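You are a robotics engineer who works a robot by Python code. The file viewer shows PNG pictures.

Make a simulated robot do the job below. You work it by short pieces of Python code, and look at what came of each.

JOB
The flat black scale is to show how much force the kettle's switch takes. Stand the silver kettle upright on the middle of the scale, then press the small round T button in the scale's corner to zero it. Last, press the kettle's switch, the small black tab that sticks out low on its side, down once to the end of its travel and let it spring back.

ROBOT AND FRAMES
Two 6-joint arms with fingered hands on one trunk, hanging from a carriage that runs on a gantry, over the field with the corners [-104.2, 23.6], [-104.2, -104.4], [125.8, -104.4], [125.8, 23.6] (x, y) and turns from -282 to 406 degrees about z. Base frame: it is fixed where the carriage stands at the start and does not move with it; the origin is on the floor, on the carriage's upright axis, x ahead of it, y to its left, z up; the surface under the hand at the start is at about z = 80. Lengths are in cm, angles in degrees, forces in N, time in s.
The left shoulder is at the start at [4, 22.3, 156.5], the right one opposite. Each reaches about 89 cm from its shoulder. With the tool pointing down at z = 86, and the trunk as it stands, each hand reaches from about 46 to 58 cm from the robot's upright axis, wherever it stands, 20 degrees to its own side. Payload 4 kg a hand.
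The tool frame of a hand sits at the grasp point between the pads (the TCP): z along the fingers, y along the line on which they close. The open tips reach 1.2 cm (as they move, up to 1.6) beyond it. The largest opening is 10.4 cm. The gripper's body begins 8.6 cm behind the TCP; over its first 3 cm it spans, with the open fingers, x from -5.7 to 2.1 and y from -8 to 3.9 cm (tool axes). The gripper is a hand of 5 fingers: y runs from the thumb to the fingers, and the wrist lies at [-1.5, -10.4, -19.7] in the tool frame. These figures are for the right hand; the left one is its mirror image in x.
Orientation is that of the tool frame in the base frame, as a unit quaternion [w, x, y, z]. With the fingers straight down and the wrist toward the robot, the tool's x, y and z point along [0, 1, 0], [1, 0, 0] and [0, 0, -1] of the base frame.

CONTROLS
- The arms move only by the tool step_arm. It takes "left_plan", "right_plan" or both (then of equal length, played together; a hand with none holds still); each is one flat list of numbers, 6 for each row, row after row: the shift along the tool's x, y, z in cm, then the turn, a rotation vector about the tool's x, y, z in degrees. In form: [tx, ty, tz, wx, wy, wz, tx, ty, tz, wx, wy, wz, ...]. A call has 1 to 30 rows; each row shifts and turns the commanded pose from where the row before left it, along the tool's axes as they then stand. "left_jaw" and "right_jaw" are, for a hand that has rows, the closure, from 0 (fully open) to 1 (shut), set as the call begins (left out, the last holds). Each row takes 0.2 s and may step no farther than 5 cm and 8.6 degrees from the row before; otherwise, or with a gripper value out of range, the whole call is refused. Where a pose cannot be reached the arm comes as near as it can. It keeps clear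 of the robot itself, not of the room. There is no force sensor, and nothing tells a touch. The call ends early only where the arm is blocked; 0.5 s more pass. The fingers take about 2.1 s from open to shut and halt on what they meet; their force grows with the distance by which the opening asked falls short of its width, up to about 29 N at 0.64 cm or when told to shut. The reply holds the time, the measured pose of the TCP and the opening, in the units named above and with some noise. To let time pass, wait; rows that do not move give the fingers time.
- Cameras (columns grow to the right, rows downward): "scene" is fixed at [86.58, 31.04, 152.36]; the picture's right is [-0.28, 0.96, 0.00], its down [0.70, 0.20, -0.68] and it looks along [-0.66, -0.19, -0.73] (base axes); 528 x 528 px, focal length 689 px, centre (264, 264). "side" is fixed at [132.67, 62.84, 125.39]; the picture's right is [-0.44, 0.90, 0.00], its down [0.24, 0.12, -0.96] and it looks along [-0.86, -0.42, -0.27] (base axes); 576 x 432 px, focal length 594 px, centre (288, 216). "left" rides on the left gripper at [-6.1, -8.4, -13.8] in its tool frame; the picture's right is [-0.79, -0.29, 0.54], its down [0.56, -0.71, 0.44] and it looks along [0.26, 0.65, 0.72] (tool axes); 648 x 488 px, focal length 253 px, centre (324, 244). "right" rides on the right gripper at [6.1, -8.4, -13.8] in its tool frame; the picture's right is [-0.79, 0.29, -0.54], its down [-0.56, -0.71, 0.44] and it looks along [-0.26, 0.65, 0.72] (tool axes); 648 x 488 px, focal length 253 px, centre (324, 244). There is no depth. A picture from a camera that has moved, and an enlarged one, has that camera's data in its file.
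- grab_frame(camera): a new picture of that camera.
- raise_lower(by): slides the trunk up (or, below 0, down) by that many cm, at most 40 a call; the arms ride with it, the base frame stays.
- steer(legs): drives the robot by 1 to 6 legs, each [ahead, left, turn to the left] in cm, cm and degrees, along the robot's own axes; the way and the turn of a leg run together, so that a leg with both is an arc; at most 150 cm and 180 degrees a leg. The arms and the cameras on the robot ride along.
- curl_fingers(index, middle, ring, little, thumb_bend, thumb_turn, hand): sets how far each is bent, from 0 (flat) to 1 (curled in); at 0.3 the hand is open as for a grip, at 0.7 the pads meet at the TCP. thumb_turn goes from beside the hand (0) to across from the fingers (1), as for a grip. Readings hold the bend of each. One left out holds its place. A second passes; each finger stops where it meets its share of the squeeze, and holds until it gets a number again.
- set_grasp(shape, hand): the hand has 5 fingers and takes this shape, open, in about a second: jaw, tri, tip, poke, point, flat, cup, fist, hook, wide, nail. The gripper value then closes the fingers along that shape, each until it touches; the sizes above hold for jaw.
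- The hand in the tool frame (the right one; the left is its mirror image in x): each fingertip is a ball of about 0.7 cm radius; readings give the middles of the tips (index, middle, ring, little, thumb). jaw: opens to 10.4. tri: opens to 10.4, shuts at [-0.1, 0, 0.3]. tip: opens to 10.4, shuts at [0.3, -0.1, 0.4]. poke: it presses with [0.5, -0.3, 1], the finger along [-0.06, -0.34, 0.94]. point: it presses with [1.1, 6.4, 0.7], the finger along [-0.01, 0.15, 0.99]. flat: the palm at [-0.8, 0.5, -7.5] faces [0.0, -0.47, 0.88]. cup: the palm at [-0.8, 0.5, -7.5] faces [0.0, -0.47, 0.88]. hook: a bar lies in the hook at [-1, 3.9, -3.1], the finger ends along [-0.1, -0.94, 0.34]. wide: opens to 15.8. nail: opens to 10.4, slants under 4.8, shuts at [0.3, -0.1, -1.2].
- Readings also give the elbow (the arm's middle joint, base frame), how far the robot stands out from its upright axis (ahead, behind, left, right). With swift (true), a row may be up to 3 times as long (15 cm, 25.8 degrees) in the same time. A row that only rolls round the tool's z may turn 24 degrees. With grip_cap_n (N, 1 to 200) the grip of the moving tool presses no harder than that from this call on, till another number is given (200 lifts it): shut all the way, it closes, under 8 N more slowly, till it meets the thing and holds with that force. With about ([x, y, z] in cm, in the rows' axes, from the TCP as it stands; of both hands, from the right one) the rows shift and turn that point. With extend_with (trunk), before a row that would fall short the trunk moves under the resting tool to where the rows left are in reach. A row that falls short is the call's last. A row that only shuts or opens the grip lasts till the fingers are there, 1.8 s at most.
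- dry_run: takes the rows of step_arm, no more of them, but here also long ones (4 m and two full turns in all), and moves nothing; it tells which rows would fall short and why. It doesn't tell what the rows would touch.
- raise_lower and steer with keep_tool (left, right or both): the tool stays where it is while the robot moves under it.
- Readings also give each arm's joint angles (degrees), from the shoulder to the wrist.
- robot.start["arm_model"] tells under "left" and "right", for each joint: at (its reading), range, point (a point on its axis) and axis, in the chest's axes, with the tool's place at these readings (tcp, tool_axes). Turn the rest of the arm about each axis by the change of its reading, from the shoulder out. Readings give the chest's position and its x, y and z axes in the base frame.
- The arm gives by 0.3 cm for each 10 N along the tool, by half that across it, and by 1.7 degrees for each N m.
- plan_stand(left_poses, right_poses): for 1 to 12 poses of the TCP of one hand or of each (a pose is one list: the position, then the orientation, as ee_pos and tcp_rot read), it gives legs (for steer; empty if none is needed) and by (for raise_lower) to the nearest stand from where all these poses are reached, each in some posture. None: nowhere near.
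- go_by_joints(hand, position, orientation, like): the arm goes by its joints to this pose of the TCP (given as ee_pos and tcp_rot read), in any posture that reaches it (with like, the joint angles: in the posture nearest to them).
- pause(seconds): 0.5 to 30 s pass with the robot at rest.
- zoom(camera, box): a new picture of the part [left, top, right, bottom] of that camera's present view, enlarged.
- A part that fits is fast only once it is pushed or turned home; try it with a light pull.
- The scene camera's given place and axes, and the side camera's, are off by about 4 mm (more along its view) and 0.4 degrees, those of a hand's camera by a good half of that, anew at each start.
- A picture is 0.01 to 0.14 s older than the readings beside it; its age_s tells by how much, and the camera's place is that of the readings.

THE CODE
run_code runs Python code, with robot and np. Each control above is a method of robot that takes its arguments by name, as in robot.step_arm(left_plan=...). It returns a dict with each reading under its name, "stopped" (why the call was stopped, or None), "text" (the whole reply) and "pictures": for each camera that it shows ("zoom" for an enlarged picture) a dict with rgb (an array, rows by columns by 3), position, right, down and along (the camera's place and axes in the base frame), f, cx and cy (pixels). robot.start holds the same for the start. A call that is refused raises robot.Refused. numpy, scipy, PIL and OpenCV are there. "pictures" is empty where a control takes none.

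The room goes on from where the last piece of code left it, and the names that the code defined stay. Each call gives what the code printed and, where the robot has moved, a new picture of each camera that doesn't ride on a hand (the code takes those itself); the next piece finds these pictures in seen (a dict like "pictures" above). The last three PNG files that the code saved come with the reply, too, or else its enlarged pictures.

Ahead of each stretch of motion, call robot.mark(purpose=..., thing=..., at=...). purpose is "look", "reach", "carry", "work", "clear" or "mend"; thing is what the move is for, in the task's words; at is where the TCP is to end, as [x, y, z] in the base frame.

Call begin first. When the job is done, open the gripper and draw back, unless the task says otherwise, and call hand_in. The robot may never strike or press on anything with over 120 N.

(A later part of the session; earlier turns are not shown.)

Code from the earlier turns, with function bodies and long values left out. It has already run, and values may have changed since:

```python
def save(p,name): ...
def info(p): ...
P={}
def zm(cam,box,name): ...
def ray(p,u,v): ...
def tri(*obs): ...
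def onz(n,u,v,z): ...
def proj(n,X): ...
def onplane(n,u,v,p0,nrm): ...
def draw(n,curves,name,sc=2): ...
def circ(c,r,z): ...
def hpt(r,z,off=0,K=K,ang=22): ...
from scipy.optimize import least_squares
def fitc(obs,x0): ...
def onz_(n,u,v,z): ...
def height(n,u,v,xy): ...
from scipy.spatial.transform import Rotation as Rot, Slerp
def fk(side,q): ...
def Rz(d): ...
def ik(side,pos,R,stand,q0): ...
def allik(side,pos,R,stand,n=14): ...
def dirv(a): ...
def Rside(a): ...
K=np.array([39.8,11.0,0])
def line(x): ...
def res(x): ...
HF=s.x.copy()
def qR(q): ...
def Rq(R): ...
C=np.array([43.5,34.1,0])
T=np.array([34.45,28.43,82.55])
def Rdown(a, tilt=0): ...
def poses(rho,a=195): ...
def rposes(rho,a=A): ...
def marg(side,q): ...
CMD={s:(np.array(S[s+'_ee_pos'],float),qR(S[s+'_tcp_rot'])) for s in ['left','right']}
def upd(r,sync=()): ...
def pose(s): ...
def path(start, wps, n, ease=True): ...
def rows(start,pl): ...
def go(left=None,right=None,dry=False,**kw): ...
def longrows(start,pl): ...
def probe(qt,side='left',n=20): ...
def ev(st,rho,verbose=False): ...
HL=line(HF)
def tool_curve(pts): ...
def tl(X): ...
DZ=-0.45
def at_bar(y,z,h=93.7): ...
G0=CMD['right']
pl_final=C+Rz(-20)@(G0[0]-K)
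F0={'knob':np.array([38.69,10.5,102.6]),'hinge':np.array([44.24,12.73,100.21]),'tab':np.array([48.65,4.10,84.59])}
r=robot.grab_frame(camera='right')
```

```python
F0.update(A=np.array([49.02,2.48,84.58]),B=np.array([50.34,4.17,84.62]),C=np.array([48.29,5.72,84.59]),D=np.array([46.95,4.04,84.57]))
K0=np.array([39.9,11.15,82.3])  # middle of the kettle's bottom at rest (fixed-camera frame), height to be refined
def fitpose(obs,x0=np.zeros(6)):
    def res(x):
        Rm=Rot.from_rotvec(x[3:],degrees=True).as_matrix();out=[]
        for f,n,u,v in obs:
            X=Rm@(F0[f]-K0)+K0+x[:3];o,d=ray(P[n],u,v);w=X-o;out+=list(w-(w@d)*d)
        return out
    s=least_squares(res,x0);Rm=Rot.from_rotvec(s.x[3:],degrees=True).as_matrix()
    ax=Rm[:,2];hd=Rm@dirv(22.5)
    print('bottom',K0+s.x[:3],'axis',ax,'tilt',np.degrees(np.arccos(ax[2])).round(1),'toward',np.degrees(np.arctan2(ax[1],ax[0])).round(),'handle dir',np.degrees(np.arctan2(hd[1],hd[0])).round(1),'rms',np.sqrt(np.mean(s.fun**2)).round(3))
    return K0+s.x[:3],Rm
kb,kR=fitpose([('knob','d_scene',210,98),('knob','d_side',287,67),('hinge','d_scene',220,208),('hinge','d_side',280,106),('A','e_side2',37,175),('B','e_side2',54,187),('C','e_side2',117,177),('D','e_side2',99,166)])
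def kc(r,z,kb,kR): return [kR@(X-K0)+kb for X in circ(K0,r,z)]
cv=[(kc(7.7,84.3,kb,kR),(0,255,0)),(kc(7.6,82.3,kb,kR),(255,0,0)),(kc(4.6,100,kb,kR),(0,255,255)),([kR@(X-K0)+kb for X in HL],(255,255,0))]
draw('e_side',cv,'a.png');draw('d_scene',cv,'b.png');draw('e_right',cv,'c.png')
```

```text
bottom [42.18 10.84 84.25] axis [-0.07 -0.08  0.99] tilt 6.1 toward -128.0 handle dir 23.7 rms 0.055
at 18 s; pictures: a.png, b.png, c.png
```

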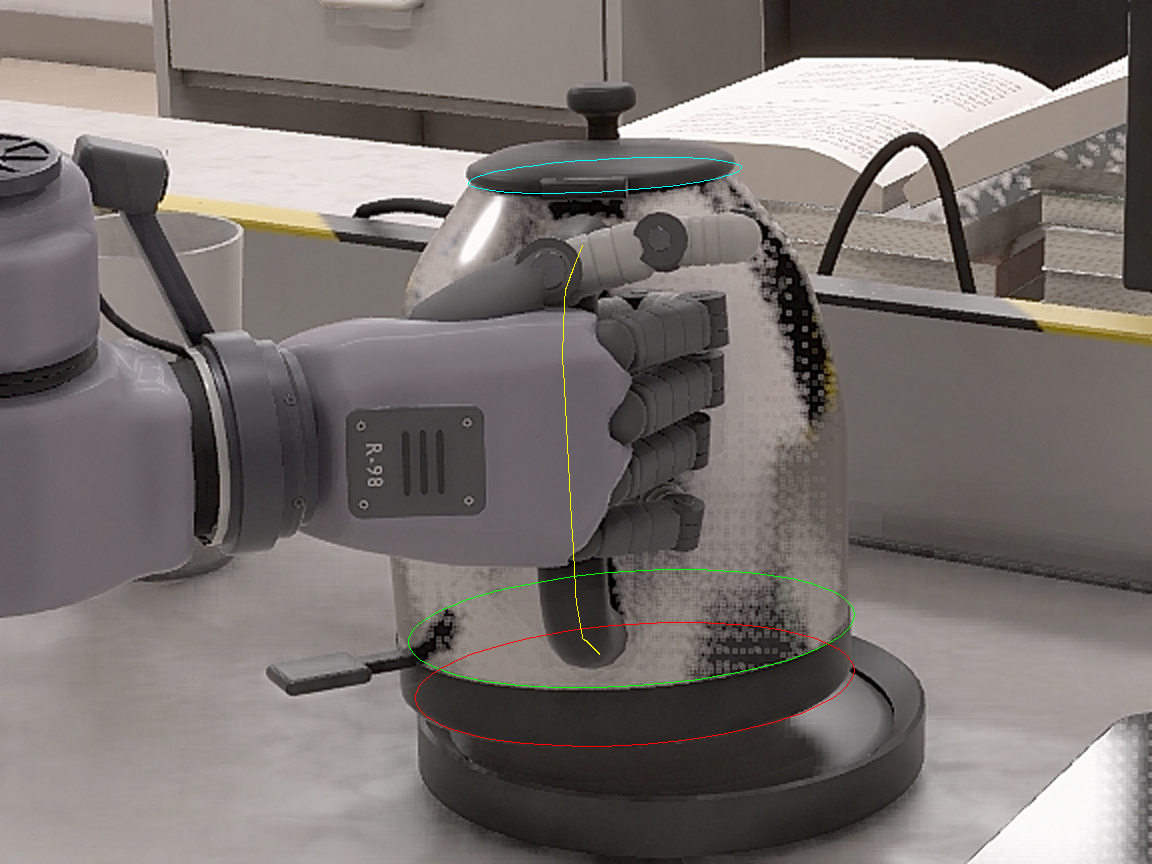

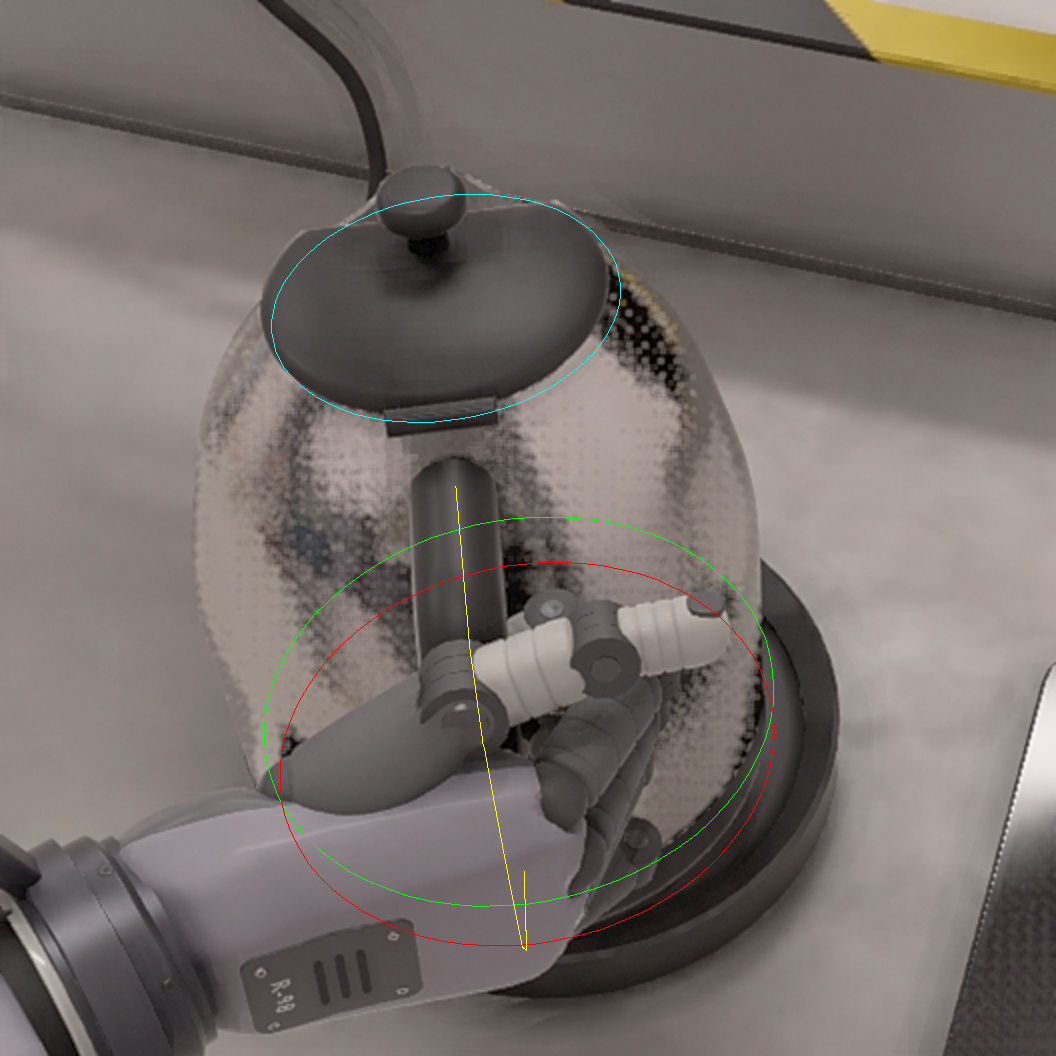

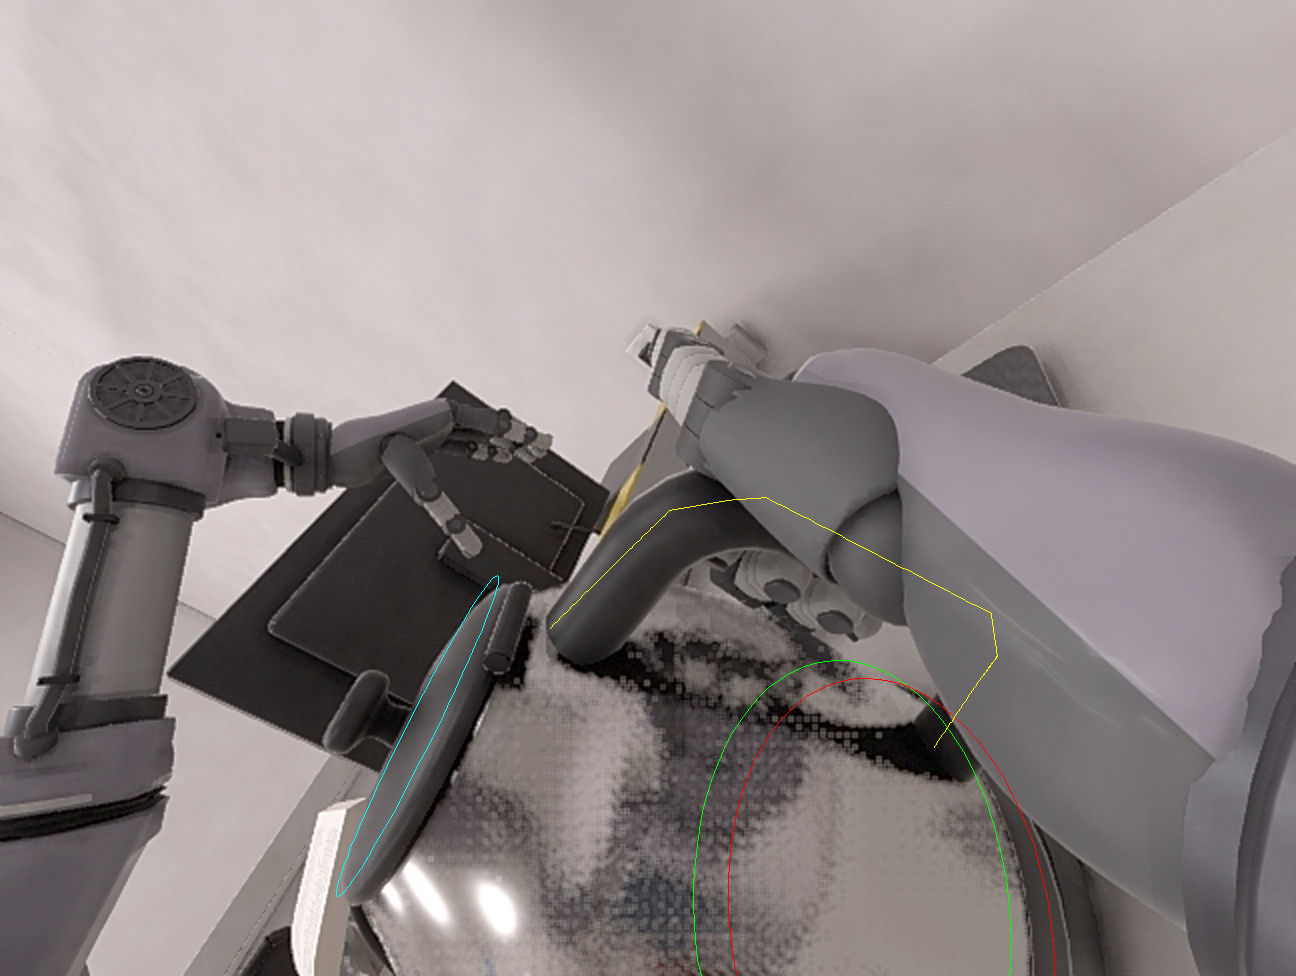

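```python
off=np.array([0,0,DZ])  # fixed-camera frame -> robot frame
AX=np.array([-0.05,-0.18,0]) # true axis relative to K0
ph,Rh=CMD['right']
kb_r=kb+kR@AX+off
def hand_for(kpos,kRt,ph,Rh,kb_r,kR):
    W=kRt@kR.T;return (kpos+W@(ph-kb_r),W@Rh)
Ct=np.array([43.4,34.1,82.2])+off
Rt=Rz(3-22.5)
sl=Slerp([0,1],Rot.from_matrix([kR,Rt]))
kp=path((kb_r,kR),[(kb_r+[0.1,2,1.6],sl(0.25).as_matrix()),(np.array([43,23,85.9]),sl(0.75).as_matrix()),(Ct+[0,-2,2.9],Rt),(Ct+[0,0,1.6],Rt)],18)
pl=[hand_for(a,b,ph,Rh,kb_r,kR) for a,b in kp]
print(pl[-1][0],pl[-1][1][:,2])
txt=robot.dry_run(right_plan=rows(CMD['right'],pl))['text'];print(txt)
if 'fall short' not in txt:
    r=go(None,pl);print(r['right_fingertips'],r['right_bend'])
    zm('scene',[290,220,500,500],'f_scene');zm('side',[280,180,450,370],'f_side')
    r=robot.grab_frame(camera='left');P['f_left']=r['pictures']['left'];save(P['f_left'],'f_left.png')
```

```text
[49.2  36.84 97.17] [-0.92  0.39  0.06]
every row is in reach
right fingertips at the last pose, as now bent (base frame): [[53.1, 35.3, 97.5], [53.6, 34.6, 95.8], [53.7, 34.3, 94.1], [53.1, 35.4, 92.3], [55.6, 40.4, 100.3]]
right at [49.29 36.81 97.11] err [ 0.09 -0.03 -0.06] rot err [ 0.1  -0.07  0.09] q [11.5, -4.9, 0.0, 67.9, 97.7, -40.2, -10.4]
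stopped: None t 22.5 chest [38.85, -19.09, 142.98]
[[0.54, -0.61, -4.64], [-1.06, -0.79, -5.4], [-2.56, -0.86, -5.69], [-4.4, -0.24, -5.5], [4.95, 4.82, -4.23]] [0.93, 0.98, 0.97, 0.89, 0.74, 0.13]
f_scene {'position': [86.58, 31.04, 152.36], 'right': [-0.276, 0.961, 0.0], 'down': [0.701, 0.202, -0.684], 'along': [-0.658, -0.189, -0.729], 'f': 1299.3, 'cx': 30.2, 'cy': 83.0, 'age_s': 0.117, 'rgb': (528, 528, 3)}
f_side {'position': [132.67, 62.84, 125.39], 'right': [-0.439, 0.898, 0.0], 'down': [0.245, 0.12, -0.962], 'along': [-0.864, -0.423, -0.272], 'f': 1349.3, 'cx': 112.9, 'cy': 81.9, 'age_s': 0.1, 'rgb': (432, 576, 3)}
at 22 s; pictures: scene, side, f_scene.png, f_side.png, f_left.png
```

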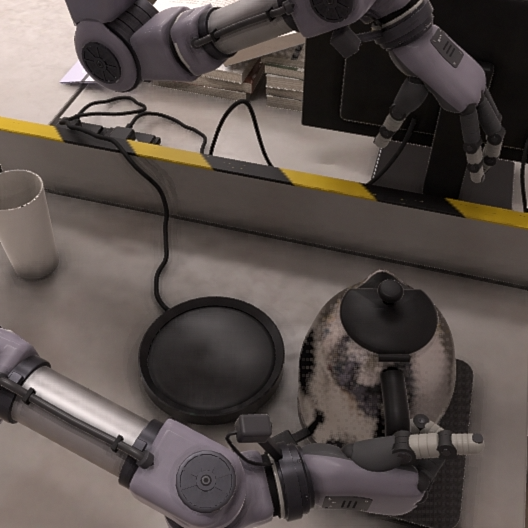

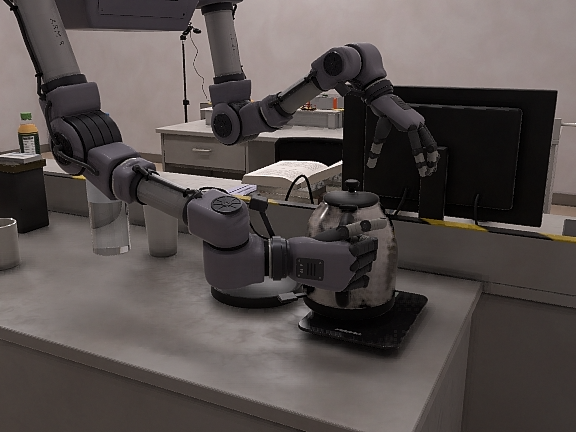

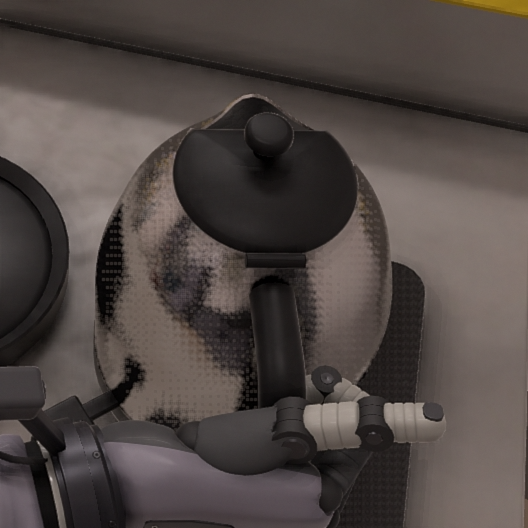

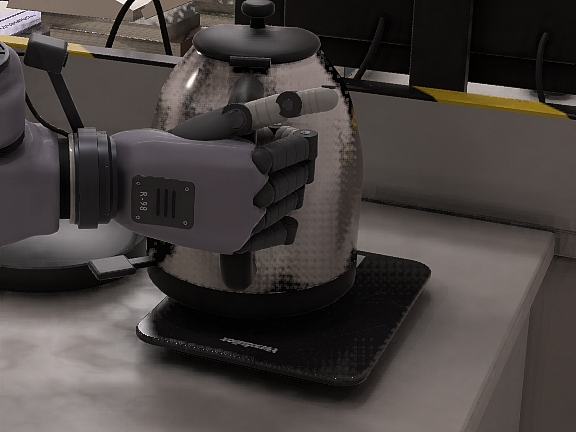

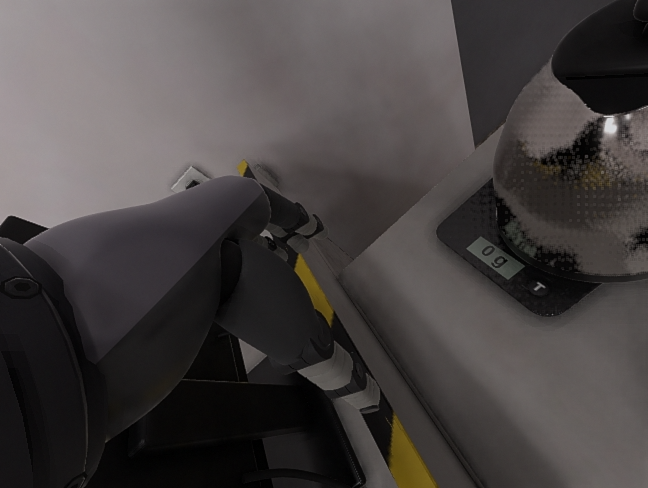

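```python
zm('side',[270,270,350,330],'f_side2');zm('side',[310,170,400,230],'f_side3');zm('scene',[330,260,450,380],'f_scene2')
```

```text
f_side2 {'position': [132.67, 62.84, 125.39], 'right': [-0.439, 0.898, 0.0], 'down': [0.245, 0.12, -0.962], 'along': [-0.864, -0.423, -0.272], 'f': 4272.9, 'cx': 129.6, 'cy': -388.8, 'age_s': 0.1, 'rgb': (432, 576, 3)}
f_side3 {'position': [132.67, 62.84, 125.39], 'right': [-0.439, 0.898, 0.0], 'down': [0.245, 0.12, -0.962], 'along': [-0.864, -0.423, -0.272], 'f': 3798.1, 'cx': -140.8, 'cy': 318.4, 'age_s': 0.1, 'rgb': (432, 576, 3)}
f_scene2 {'position': [86.58, 31.04, 152.36], 'right': [-0.276, 0.961, 0.0], 'down': [0.701, 0.202, -0.684], 'along': [-0.658, -0.189, -0.729], 'f': 3031.7, 'cx': -290.4, 'cy': 17.6, 'age_s': 0.117, 'rgb': (528, 528, 3)}
at 22 s; pictures: f_side2.png, f_side3.png, f_scene2.png
```

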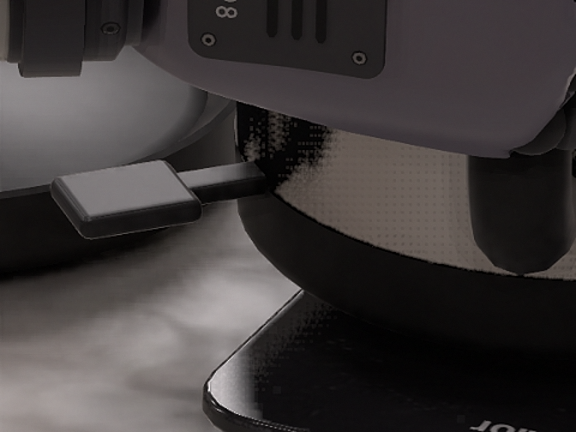

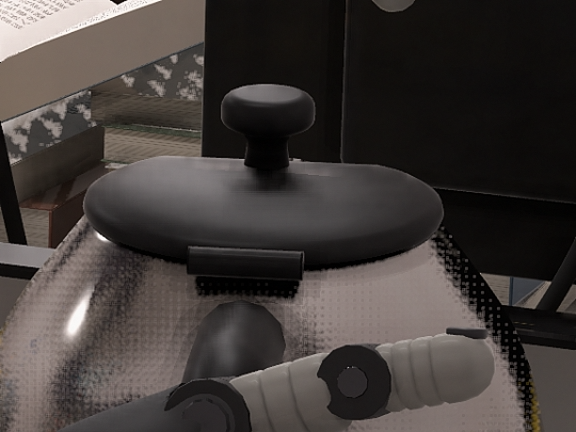

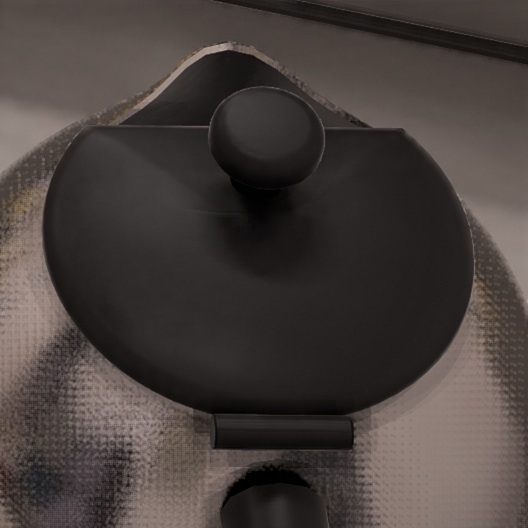

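```python
kb,kR=fitpose([('knob','f_scene2',266,131),('knob','f_side3',268,103),('hinge','f_scene2',283,431),('hinge','f_side3',246,263),('A','f_side2',58,179),('B','f_side2',85,215),('C','f_side2',192,198),('D','f_side2',163,162)],np.array([3,23,1.5,0,0,-20.]))
cv=[(kc(7.7,84.3,kb,kR),(0,255,0)),(kc(7.6,82.3,kb,kR),(255,0,0)),(kc(4.6,100,kb,kR),(0,255,255)),([kR@(X-K0)+kb for X in HL],(255,255,0))]
draw('f_side',cv,'a.png');draw('f_scene',cv,'b.png');draw('f_left',cv+[([T],(255,0,255))],'c.png')
P['sc1']=seen['scene'];P['sd1']=seen['side']
print(fitc([('sc1',139,355),('sc1',285,352),('sc1',212,296),('sc1',165,309),('sc1',262,310),('sc1',160,399),('sc1',262,398),('sc1',210,413),('k_side',168.5,333),('k_side',422.5,326),('k_side',290,372.5)],[39.8,11,9.1,82.8]))
```

```text
bottom [43.37 30.94 84.01] axis [0.05 0.01 1.  ] tilt 3.0 toward 15.0 handle dir 15.9 rms 0.026
(array([39.67, 10.86,  9.04, 82.73]), array([-0.02, -0.01, -0.16,  0.25, -0.1 ,  0.01,  0.2 , -0.18, -0.05,  0.07, -0.  ]))
at 22 s; pictures: a.png, b.png, c.png
```

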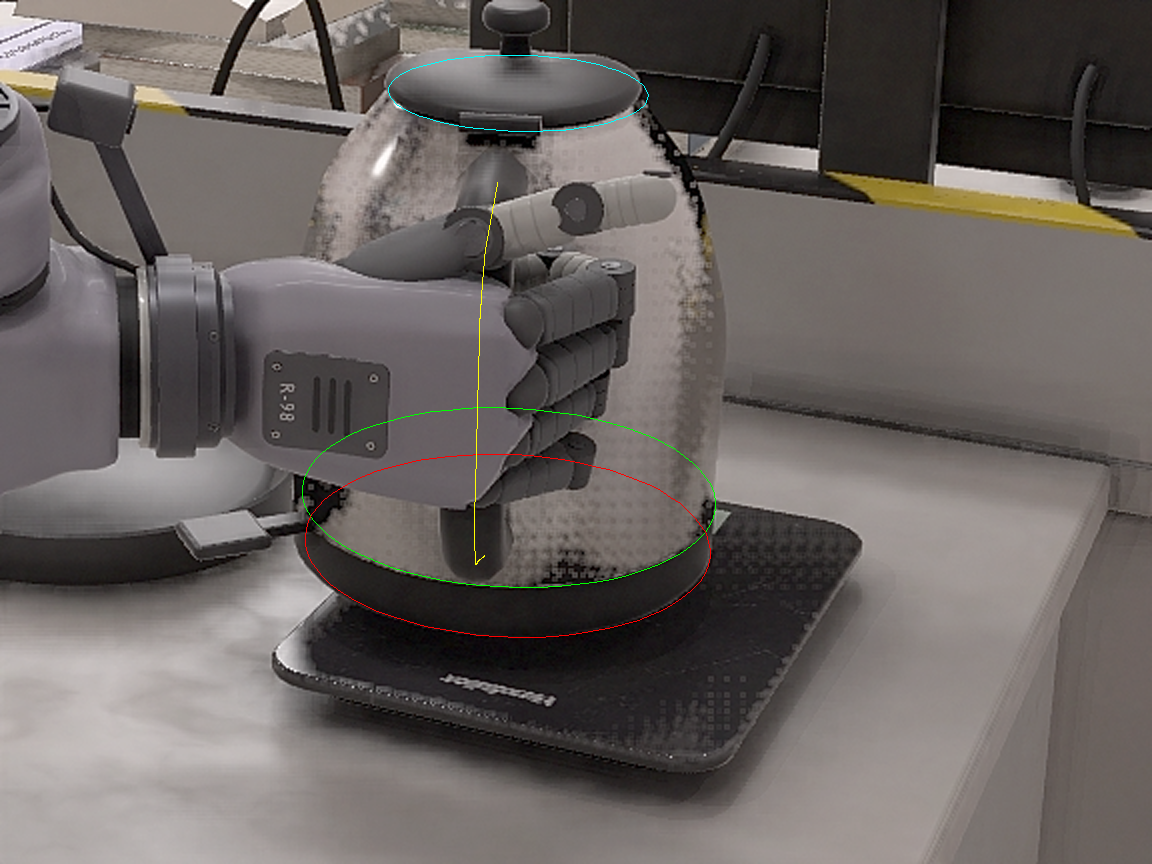

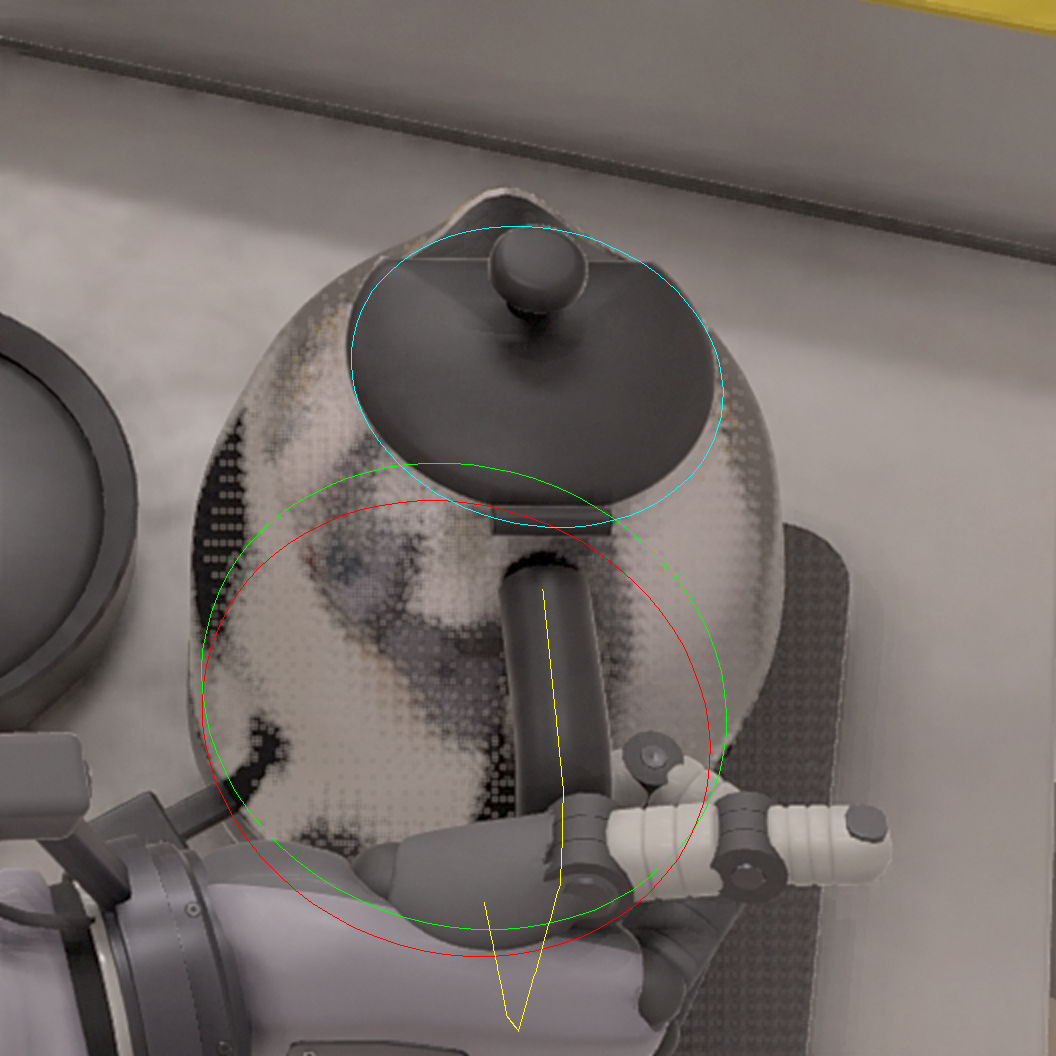

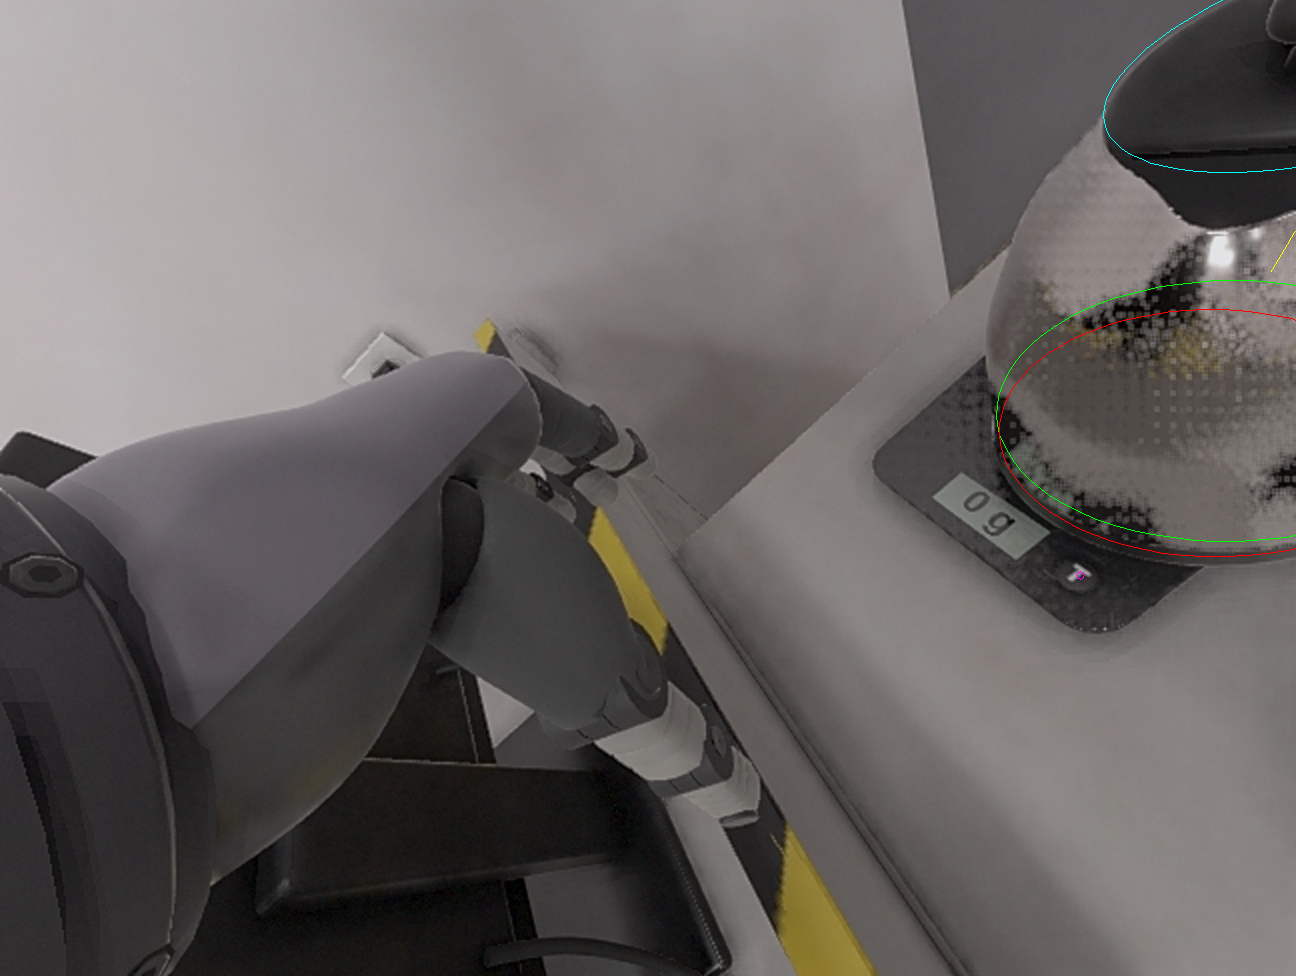

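```python
AX=np.array([-0.25,-0.25,0])
ph,Rh=CMD['right'];kb_r=kb+kR@AX+off
Rt=Rz(14-22.5)
kp=path((kb_r,kR),[(Ct+[0,-1.0,1.45],Rt),(Ct+[0,0,0.7],Rt)],7)
pl=[hand_for(a,b,ph,Rh,kb_r,kR) for a,b in kp]
robot.mark(purpose='carry',thing='silver kettle',at=[float(x) for x in pl[-1][0]-[0,0,1]])
r=go(None,pl);print(r['right_fingertips'],r['right_bend'])
r=robot.grab_frame(camera='left');P['g_left']=r['pictures']['left']
zm('side',[280,270,360,330],'g_side2');zm('side',[320,170,410,230],'g_side3');zm('scene',[350,270,470,390],'g_scene2')
```

```text
right at [48.91 39.87 96.4 ] err [-0.09  0.01 -0.01] rot err [-0.54  0.27  0.03] q [17.5, -5.6, 0.0, 58.6, 100.8, -37.9, -17.5]
stopped: None t 25.1 chest [38.85, -19.09, 142.98]
[[0.54, -0.61, -4.64], [-1.06, -0.79, -5.4], [-2.56, -0.86, -5.69], [-4.4, -0.24, -5.5], [4.95, 4.82, -4.23]] [0.93, 0.98, 0.97, 0.9, 0.74, 0.13]
g_side2 {'position': [132.67, 62.84, 125.39], 'right': [-0.439, 0.898, 0.0], 'down': [0.245, 0.12, -0.962], 'along': [-0.864, -0.423, -0.272], 'f': 4272.9, 'cx': 57.6, 'cy': -388.8, 'age_s': 0.121, 'rgb': (432, 576, 3)}
g_side3 {'position': [132.67, 62.84, 125.39], 'right': [-0.439, 0.898, 0.0], 'down': [0.245, 0.12, -0.962], 'along': [-0.864, -0.423, -0.272], 'f': 3798.1, 'cx': -204.8, 'cy': 318.4, 'age_s': 0.121, 'rgb': (432, 576, 3)}
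g_scene2 {'position': [86.58, 31.04, 152.36], 'right': [-0.276, 0.961, 0.0], 'down': [0.701, 0.202, -0.684], 'along': [-0.658, -0.189, -0.729], 'f': 3031.7, 'cx': -378.4, 'cy': -26.4, 'age_s': 0.105, 'rgb': (528, 528, 3)}
at 25 s; pictures: scene, side, g_side2.png, g_side3.png, g_scene2.png
```

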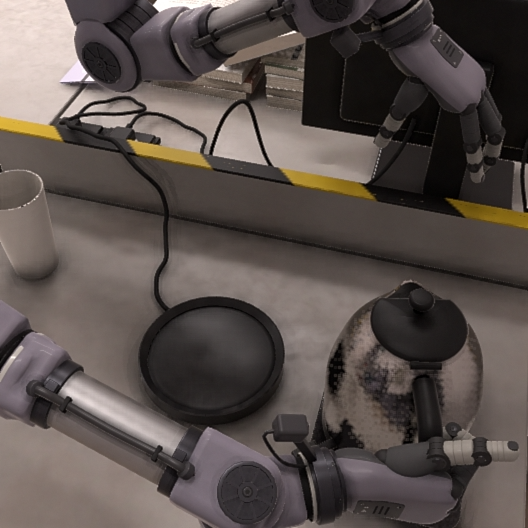

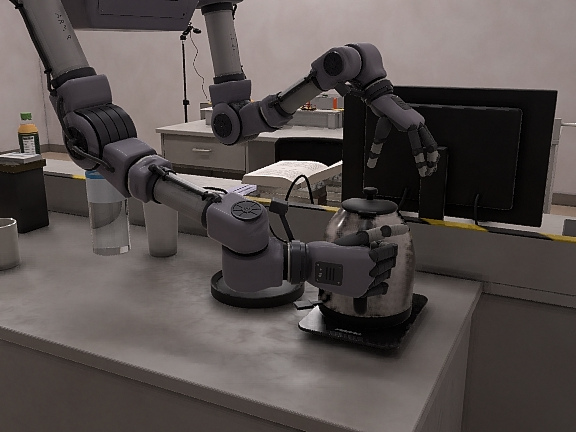

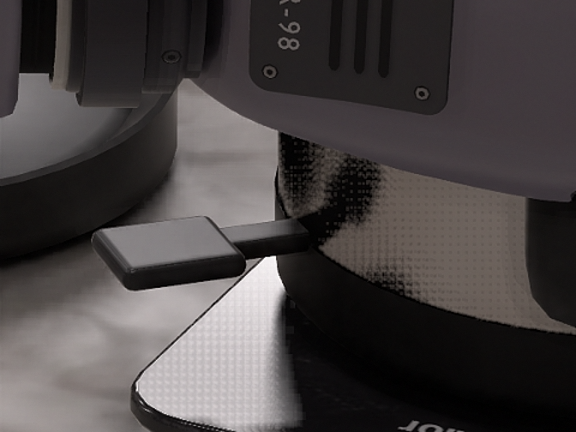

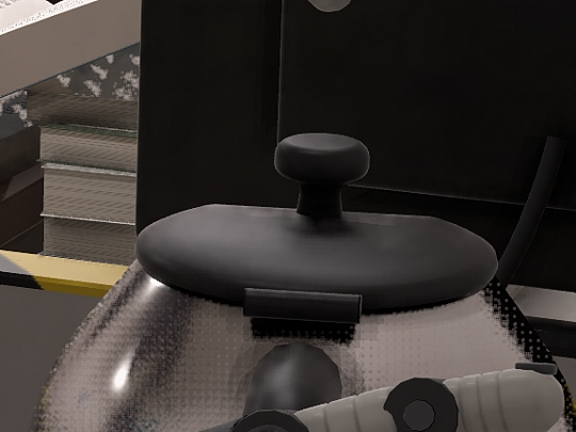

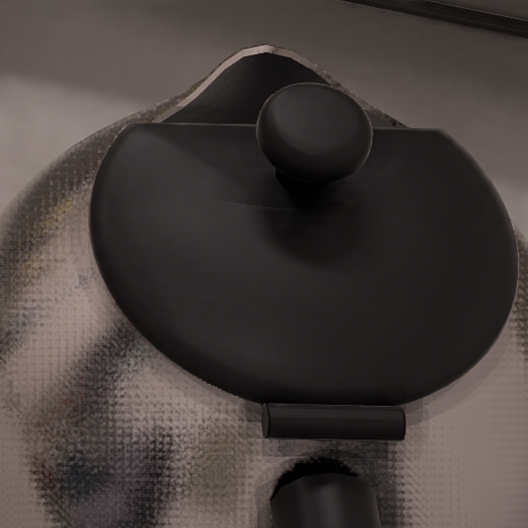

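```python
kb,kR=fitpose([('knob','g_scene2',314,126),('knob','g_side3',322,152),('hinge','g_scene2',334,421),('hinge','g_side3',303,305),('A','g_side2',98,231),('B','g_side2',129,267),('C','g_side2',236,253),('D','g_side2',206,218)],np.array([3,23,1.5,0,0,-10.]))
print('true bottom',kb+kR@AX)
cv=[(kc(7.7,84.3,kb+kR@AX,kR),(0,255,0)),(kc(7.7,82.3,kb+kR@AX,kR),(255,0,0)),(kc(4.6,100,kb+kR@AX,kR),(0,255,255))]
zm('left',[420,130,648,340],'g_left2')
draw('g_left2',cv+[([T],(255,0,255))],'c.png')
```

```text
bottom [43.6  33.94 82.92] axis [0.   0.01 1.  ] tilt 0.6 toward 68.0 handle dir 15.3 rms 0.024
true bottom [43.32 33.72 82.93]
g_left2 {'position': [24.54, 22.66, 116.41], 'right': [0.722, -0.43, -0.542], 'down': [-0.679, -0.59, -0.436], 'along': [-0.132, 0.683, -0.719], 'f': 587.5, 'cx': -104.9, 'cy': 264.9, 'age_s': 0.093, 'rgb': (488, 648, 3)}
at 25 s; pictures: g_left2.png, c.png
```

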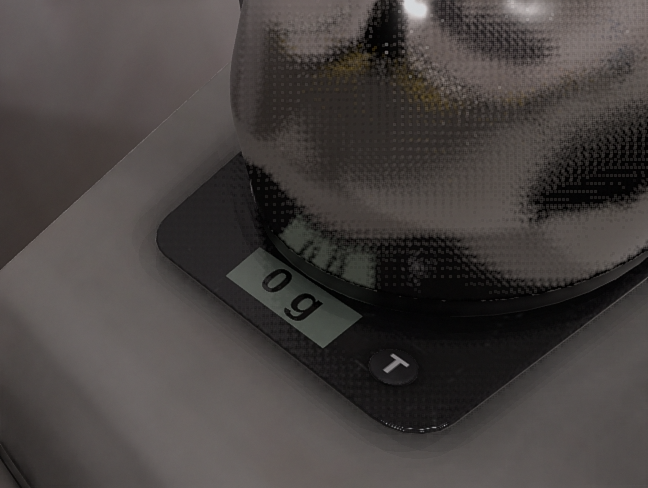

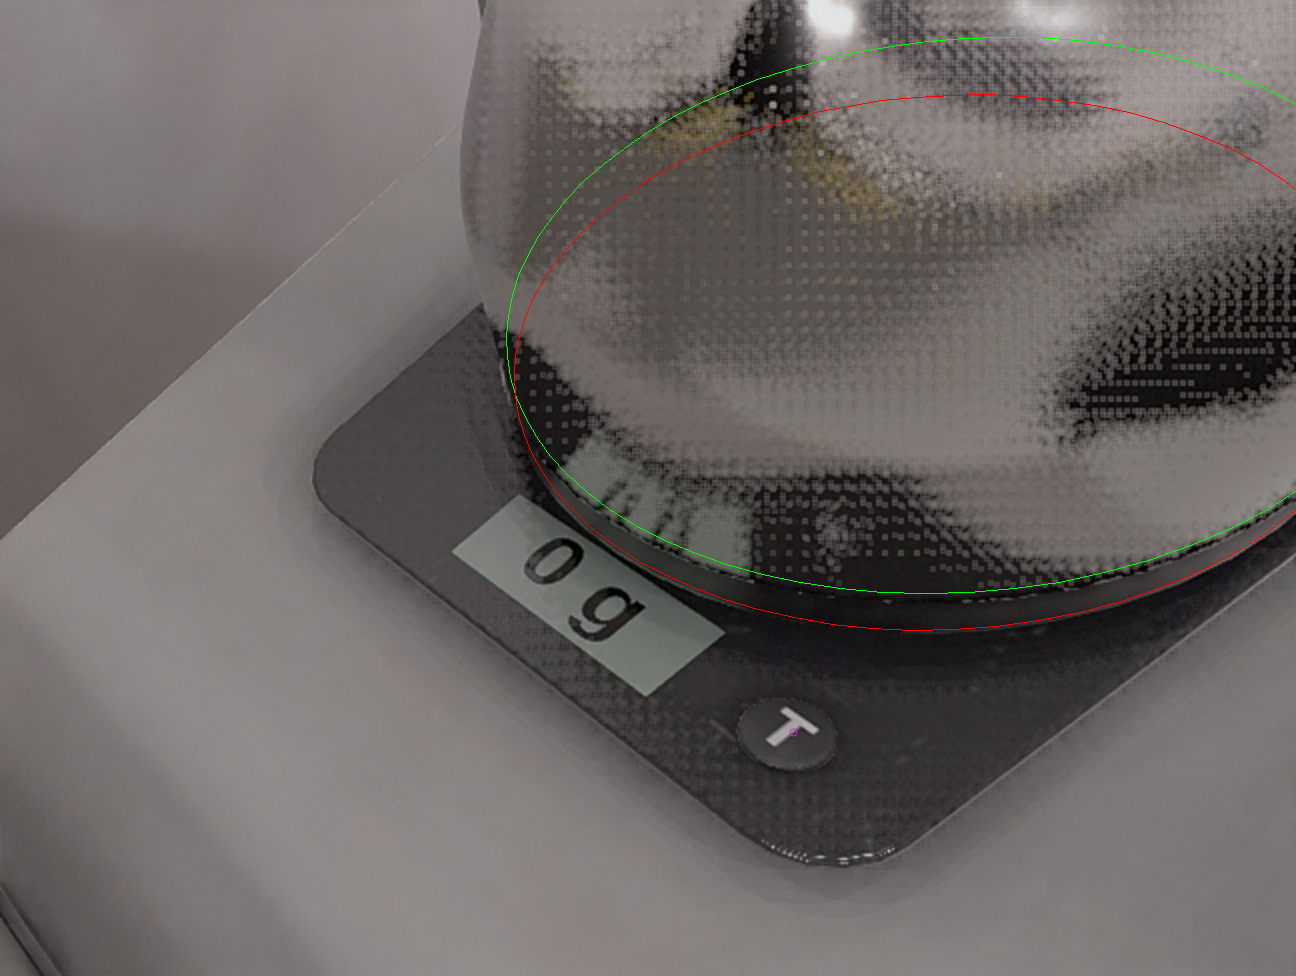

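```python
ph,Rh=CMD['right']
pl=path(CMD['right'],[(ph+[0.2,0.35,-0.45],Rh),(ph+[0.2,0.35,-1.15],Rh)],5)
r=go(None,pl);print(r['right_fingertips'],r['right_bend'])
zm('left',[420,130,648,340],'h_left2');zm('right',[150,130,560,488],'h_right2');zm('side',[280,170,450,370],'h_side2')
```

```text
right at [49.29 40.8  95.77] err [0.09 0.59 0.51] rot err [-0.73  0.15  0.19] q [20.3, -4.9, 0.0, 53.1, 104.3, -38.6, -21.2]
stopped: None t 26.6 chest [38.93, -18.94, 143.11]
[[0.67, -0.78, -4.79], [-1.01, -0.95, -5.5], [-2.65, -0.94, -5.93], [-4.3, -0.18, -5.5], [4.95, 4.82, -4.23]] [0.94, 0.98, 0.97, 0.9, 0.74, 0.12]
h_left2 {'position': [24.51, 22.77, 116.47], 'right': [0.722, -0.429, -0.543], 'down': [-0.679, -0.59, -0.437], 'along': [-0.133, 0.685, -0.717], 'f': 587.5, 'cx': -104.9, 'cy': 264.9, 'age_s': 0.12, 'rgb': (488, 648, 3)}
h_right2 {'position': [58.69, 27.65, 102.12], 'right': [0.576, -0.008, -0.817], 'down': [-0.714, -0.491, -0.499], 'along': [-0.398, 0.871, -0.288], 'f': 344.6, 'cx': 281.7, 'cy': 155.4, 'age_s': 0.112, 'rgb': (488, 648, 3)}
h_side2 {'position': [132.67, 62.84, 125.39], 'right': [-0.439, 0.898, 0.0], 'down': [0.245, 0.12, -0.962], 'along': [-0.864, -0.423, -0.272], 'f': 1281.9, 'cx': 121.7, 'cy': 99.4, 'age_s': 0.114, 'rgb': (432, 576, 3)}
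at 27 s; pictures: scene, side, h_left2.png, h_right2.png, h_side2.png
```

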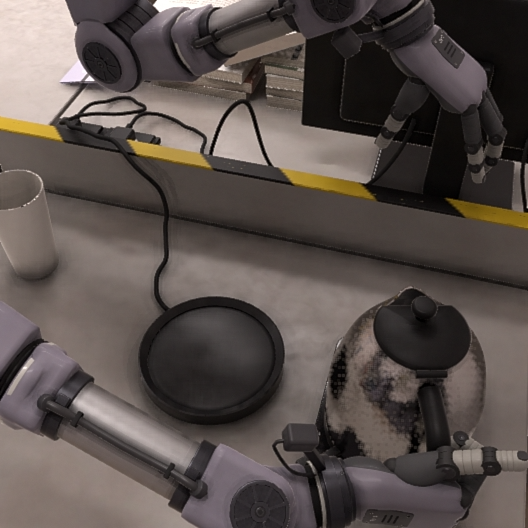

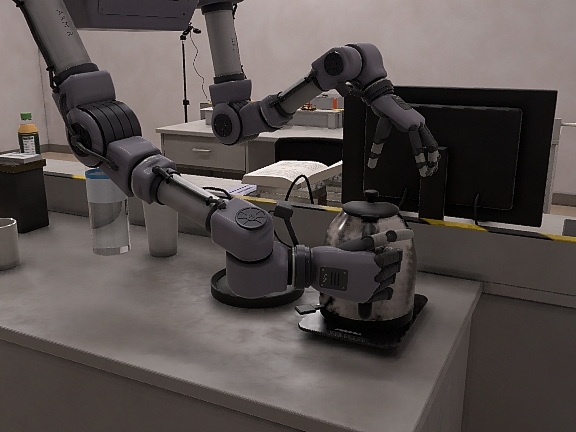

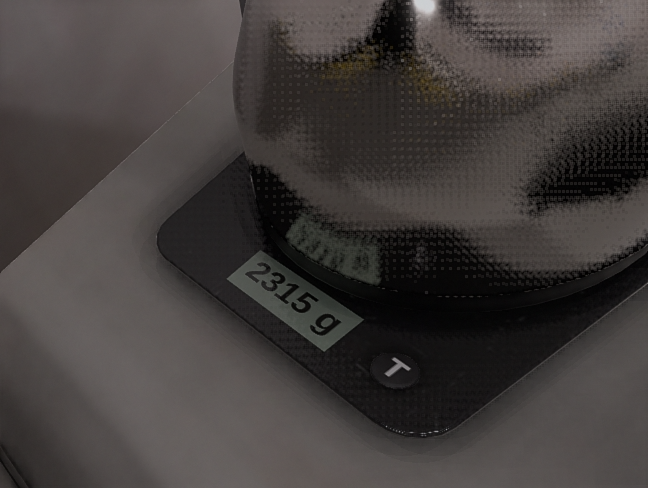

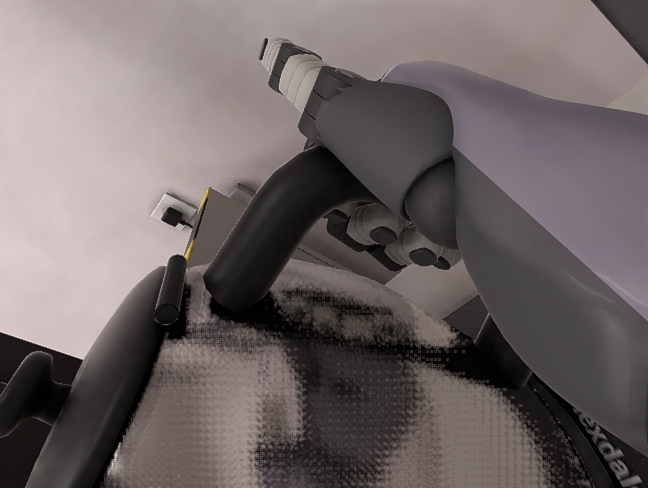

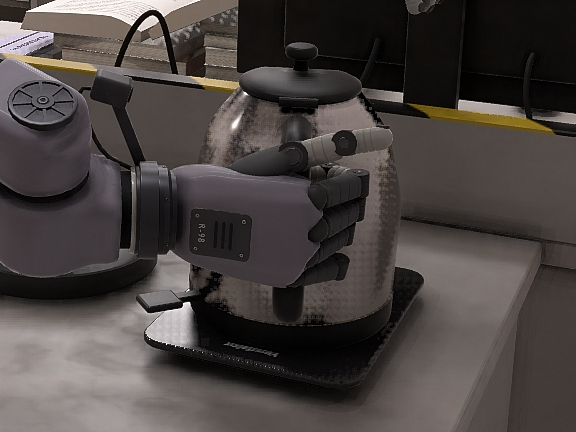

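```python
zm('side',[280,270,360,330],'i_side2');zm('side',[320,170,410,230],'i_side3');zm('scene',[355,275,475,395],'i_scene2')
```

```text
i_side2 {'position': [132.67, 62.84, 125.39], 'right': [-0.439, 0.898, 0.0], 'down': [0.245, 0.12, -0.962], 'along': [-0.864, -0.423, -0.272], 'f': 4272.9, 'cx': 57.6, 'cy': -388.8, 'age_s': 0.114, 'rgb': (432, 576, 3)}
i_side3 {'position': [132.67, 62.84, 125.39], 'right': [-0.439, 0.898, 0.0], 'down': [0.245, 0.12, -0.962], 'along': [-0.864, -0.423, -0.272], 'f': 3798.1, 'cx': -204.8, 'cy': 318.4, 'age_s': 0.114, 'rgb': (432, 576, 3)}
i_scene2 {'position': [86.58, 31.04, 152.36], 'right': [-0.276, 0.961, 0.0], 'down': [0.701, 0.202, -0.684], 'along': [-0.658, -0.189, -0.729], 'f': 3031.7, 'cx': -400.4, 'cy': -48.4, 'age_s': 0.098, 'rgb': (528, 528, 3)}
at 27 s; pictures: i_side2.png, i_side3.png, i_scene2.png
```

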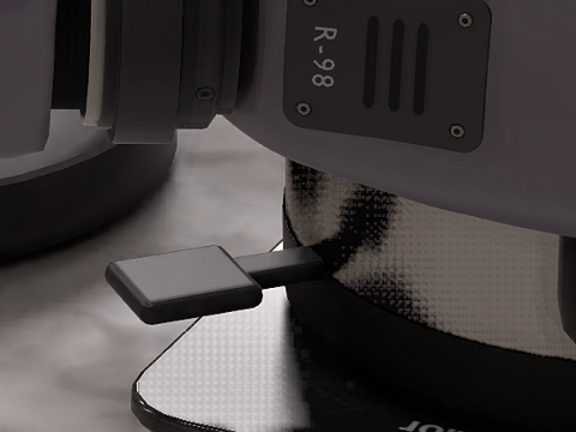

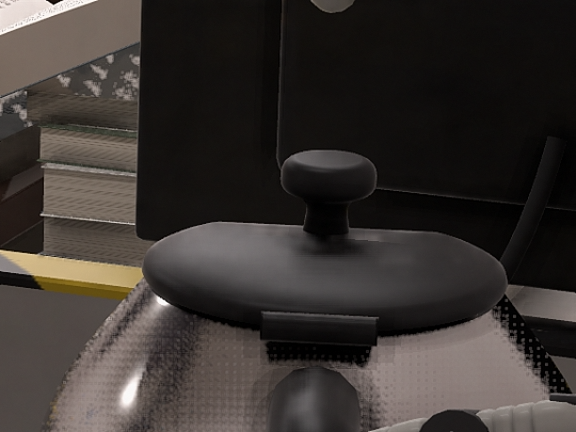

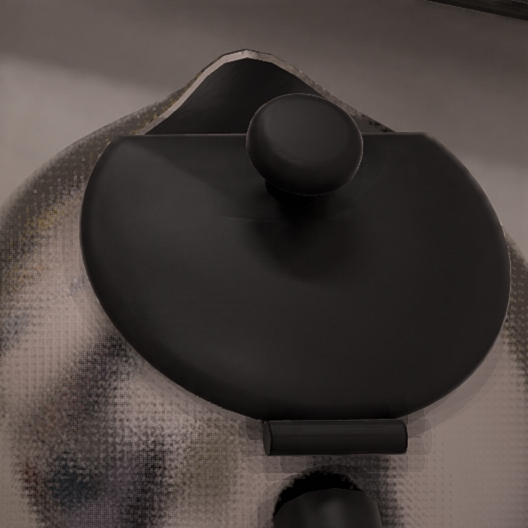

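```python
kb,kR=fitpose([('knob','i_scene2',304,137),('knob','i_side3',328,169),('hinge','i_scene2',335,437),('hinge','i_side3',319,327),('A','i_side2',112,263),('B','i_side2',149,301),('C','i_side2',253,284),('D','i_side2',218,247)],np.array([3,23,0,0,0,-10.]))
print('true bottom',kb+kR@AX)
Hc=np.array([kR@(hpt(r,z,HF[1],K,HF[0])-K0)+kb+off for r,z in HF[3:].reshape(-1,2)])
for nm,(p,R) in [('measured',pose('right')),('commanded',CMD['right'])]:
    print(nm,'x axis',R[:,0]);print((Hc-p)@R);print('kettle axis',R.T@(kb+kR@AX+off+[0,0,10]-p))
```

```text
bottom [43.86 34.28 82.66] axis [0.02 0.01 1.  ] tilt 1.5 toward 33.0 handle dir 17.6 rms 0.022
true bottom [43.59 34.05 82.66]
measured x axis [0.04 0.05 1.  ]
[[  2.13  -4.59  -2.04]
 [  1.8   -2.44  -4.4 ]
 [  1.6   -1.29  -5.66]
 [  0.61  -0.58  -6.39]
 [ -0.1   -0.18  -6.8 ]
 [ -7.65   0.48  -7.18]
 [ -9.17  -0.12  -6.45]
 [ -9.54  -0.72  -5.77]
 [-10.88  -2.63  -3.6 ]]
kettle axis [-4.17 -8.24  2.31]
commanded x axis [0.04 0.04 1.  ]
[[  2.73  -4.01  -1.87]
 [  2.38  -1.86  -4.23]
 [  2.17  -0.7   -5.48]
 [  1.18  -0.01  -6.21]
 [  0.46   0.38  -6.62]
 [ -7.1    0.95  -7.03]
 [ -8.61   0.33  -6.31]
 [ -8.97  -0.28  -5.63]
 [-10.3   -2.21  -3.47]]
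kettle axis [-3.53 -7.76  2.45]
at 27 s; pictures: none, as the robot has not moved
```

```python
ph,Rh=CMD['right']
tgt=ph+8.5*dirv(17)+[0,0,0.3]
robot.mark(purpose='clear',thing='silver kettle',at=[float(x) for x in tgt])
r=go(None,[CMD['right']],right_jaw=0.0);print(r['right_fingertips'],r['right_bend'])
zm('right',[150,130,560,488],'j_right');zm('left',[420,130,648,340],'j_left')
if max(r['right_bend'][:4])<0.74:
    r=go(None,path(CMD['right'],[(tgt,Rh)],7))
    zm('left',[420,130,648,340],'j_left2')
```

```text
right at [49.44 40.68 95.38] err [0.24 0.47 0.12] rot err [-0.3   0.23  0.26] q [21.2, -4.5, 0.0, 50.5, 107.1, -39.6, -24.2]
stopped: None t 27.8 chest [38.96, -18.94, 143.09]
[[0.95, 3.25, -1.53], [-1.03, 3.71, -1.04], [-2.97, 3.09, -1.6], [-4.79, 2.1, -3.11], [4.87, 4.88, -4.26]] [0.59, 0.53, 0.58, 0.68, 0.75, 0.13]
j_right {'position': [58.69, 27.5, 101.77], 'right': [0.578, 0.002, -0.816], 'down': [-0.711, -0.488, -0.506], 'along': [-0.399, 0.873, -0.281], 'f': 344.6, 'cx': 281.7, 'cy': 155.4, 'age_s': 0.123, 'rgb': (488, 648, 3)}
j_left {'position': [24.55, 22.77, 116.5], 'right': [0.722, -0.429, -0.543], 'down': [-0.679, -0.59, -0.438], 'along': [-0.132, 0.685, -0.717], 'f': 587.5, 'cx': -104.9, 'cy': 264.9, 'age_s': 0.097, 'rgb': (488, 648, 3)}
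right at [57.2  42.81 95.34] err [-0.13  0.11 -0.22] rot err [-0.35  0.4   0.18] q [38.7, 3.6, 0.0, 17.9, 122.7, -51.7, -39.5]
stopped: None t 30.4 chest [38.85, -19.02, 142.97]
j_left2 {'position': [24.46, 22.63, 116.42], 'right': [0.722, -0.429, -0.542], 'down': [-0.679, -0.591, -0.436], 'along': [-0.133, 0.683, -0.718], 'f': 587.5, 'cx': -104.9, 'cy': 264.9, 'age_s': 0.102, 'rgb': (488, 648, 3)}
at 30 s; pictures: scene, side, j_right.png, j_left.png, j_left2.png
```

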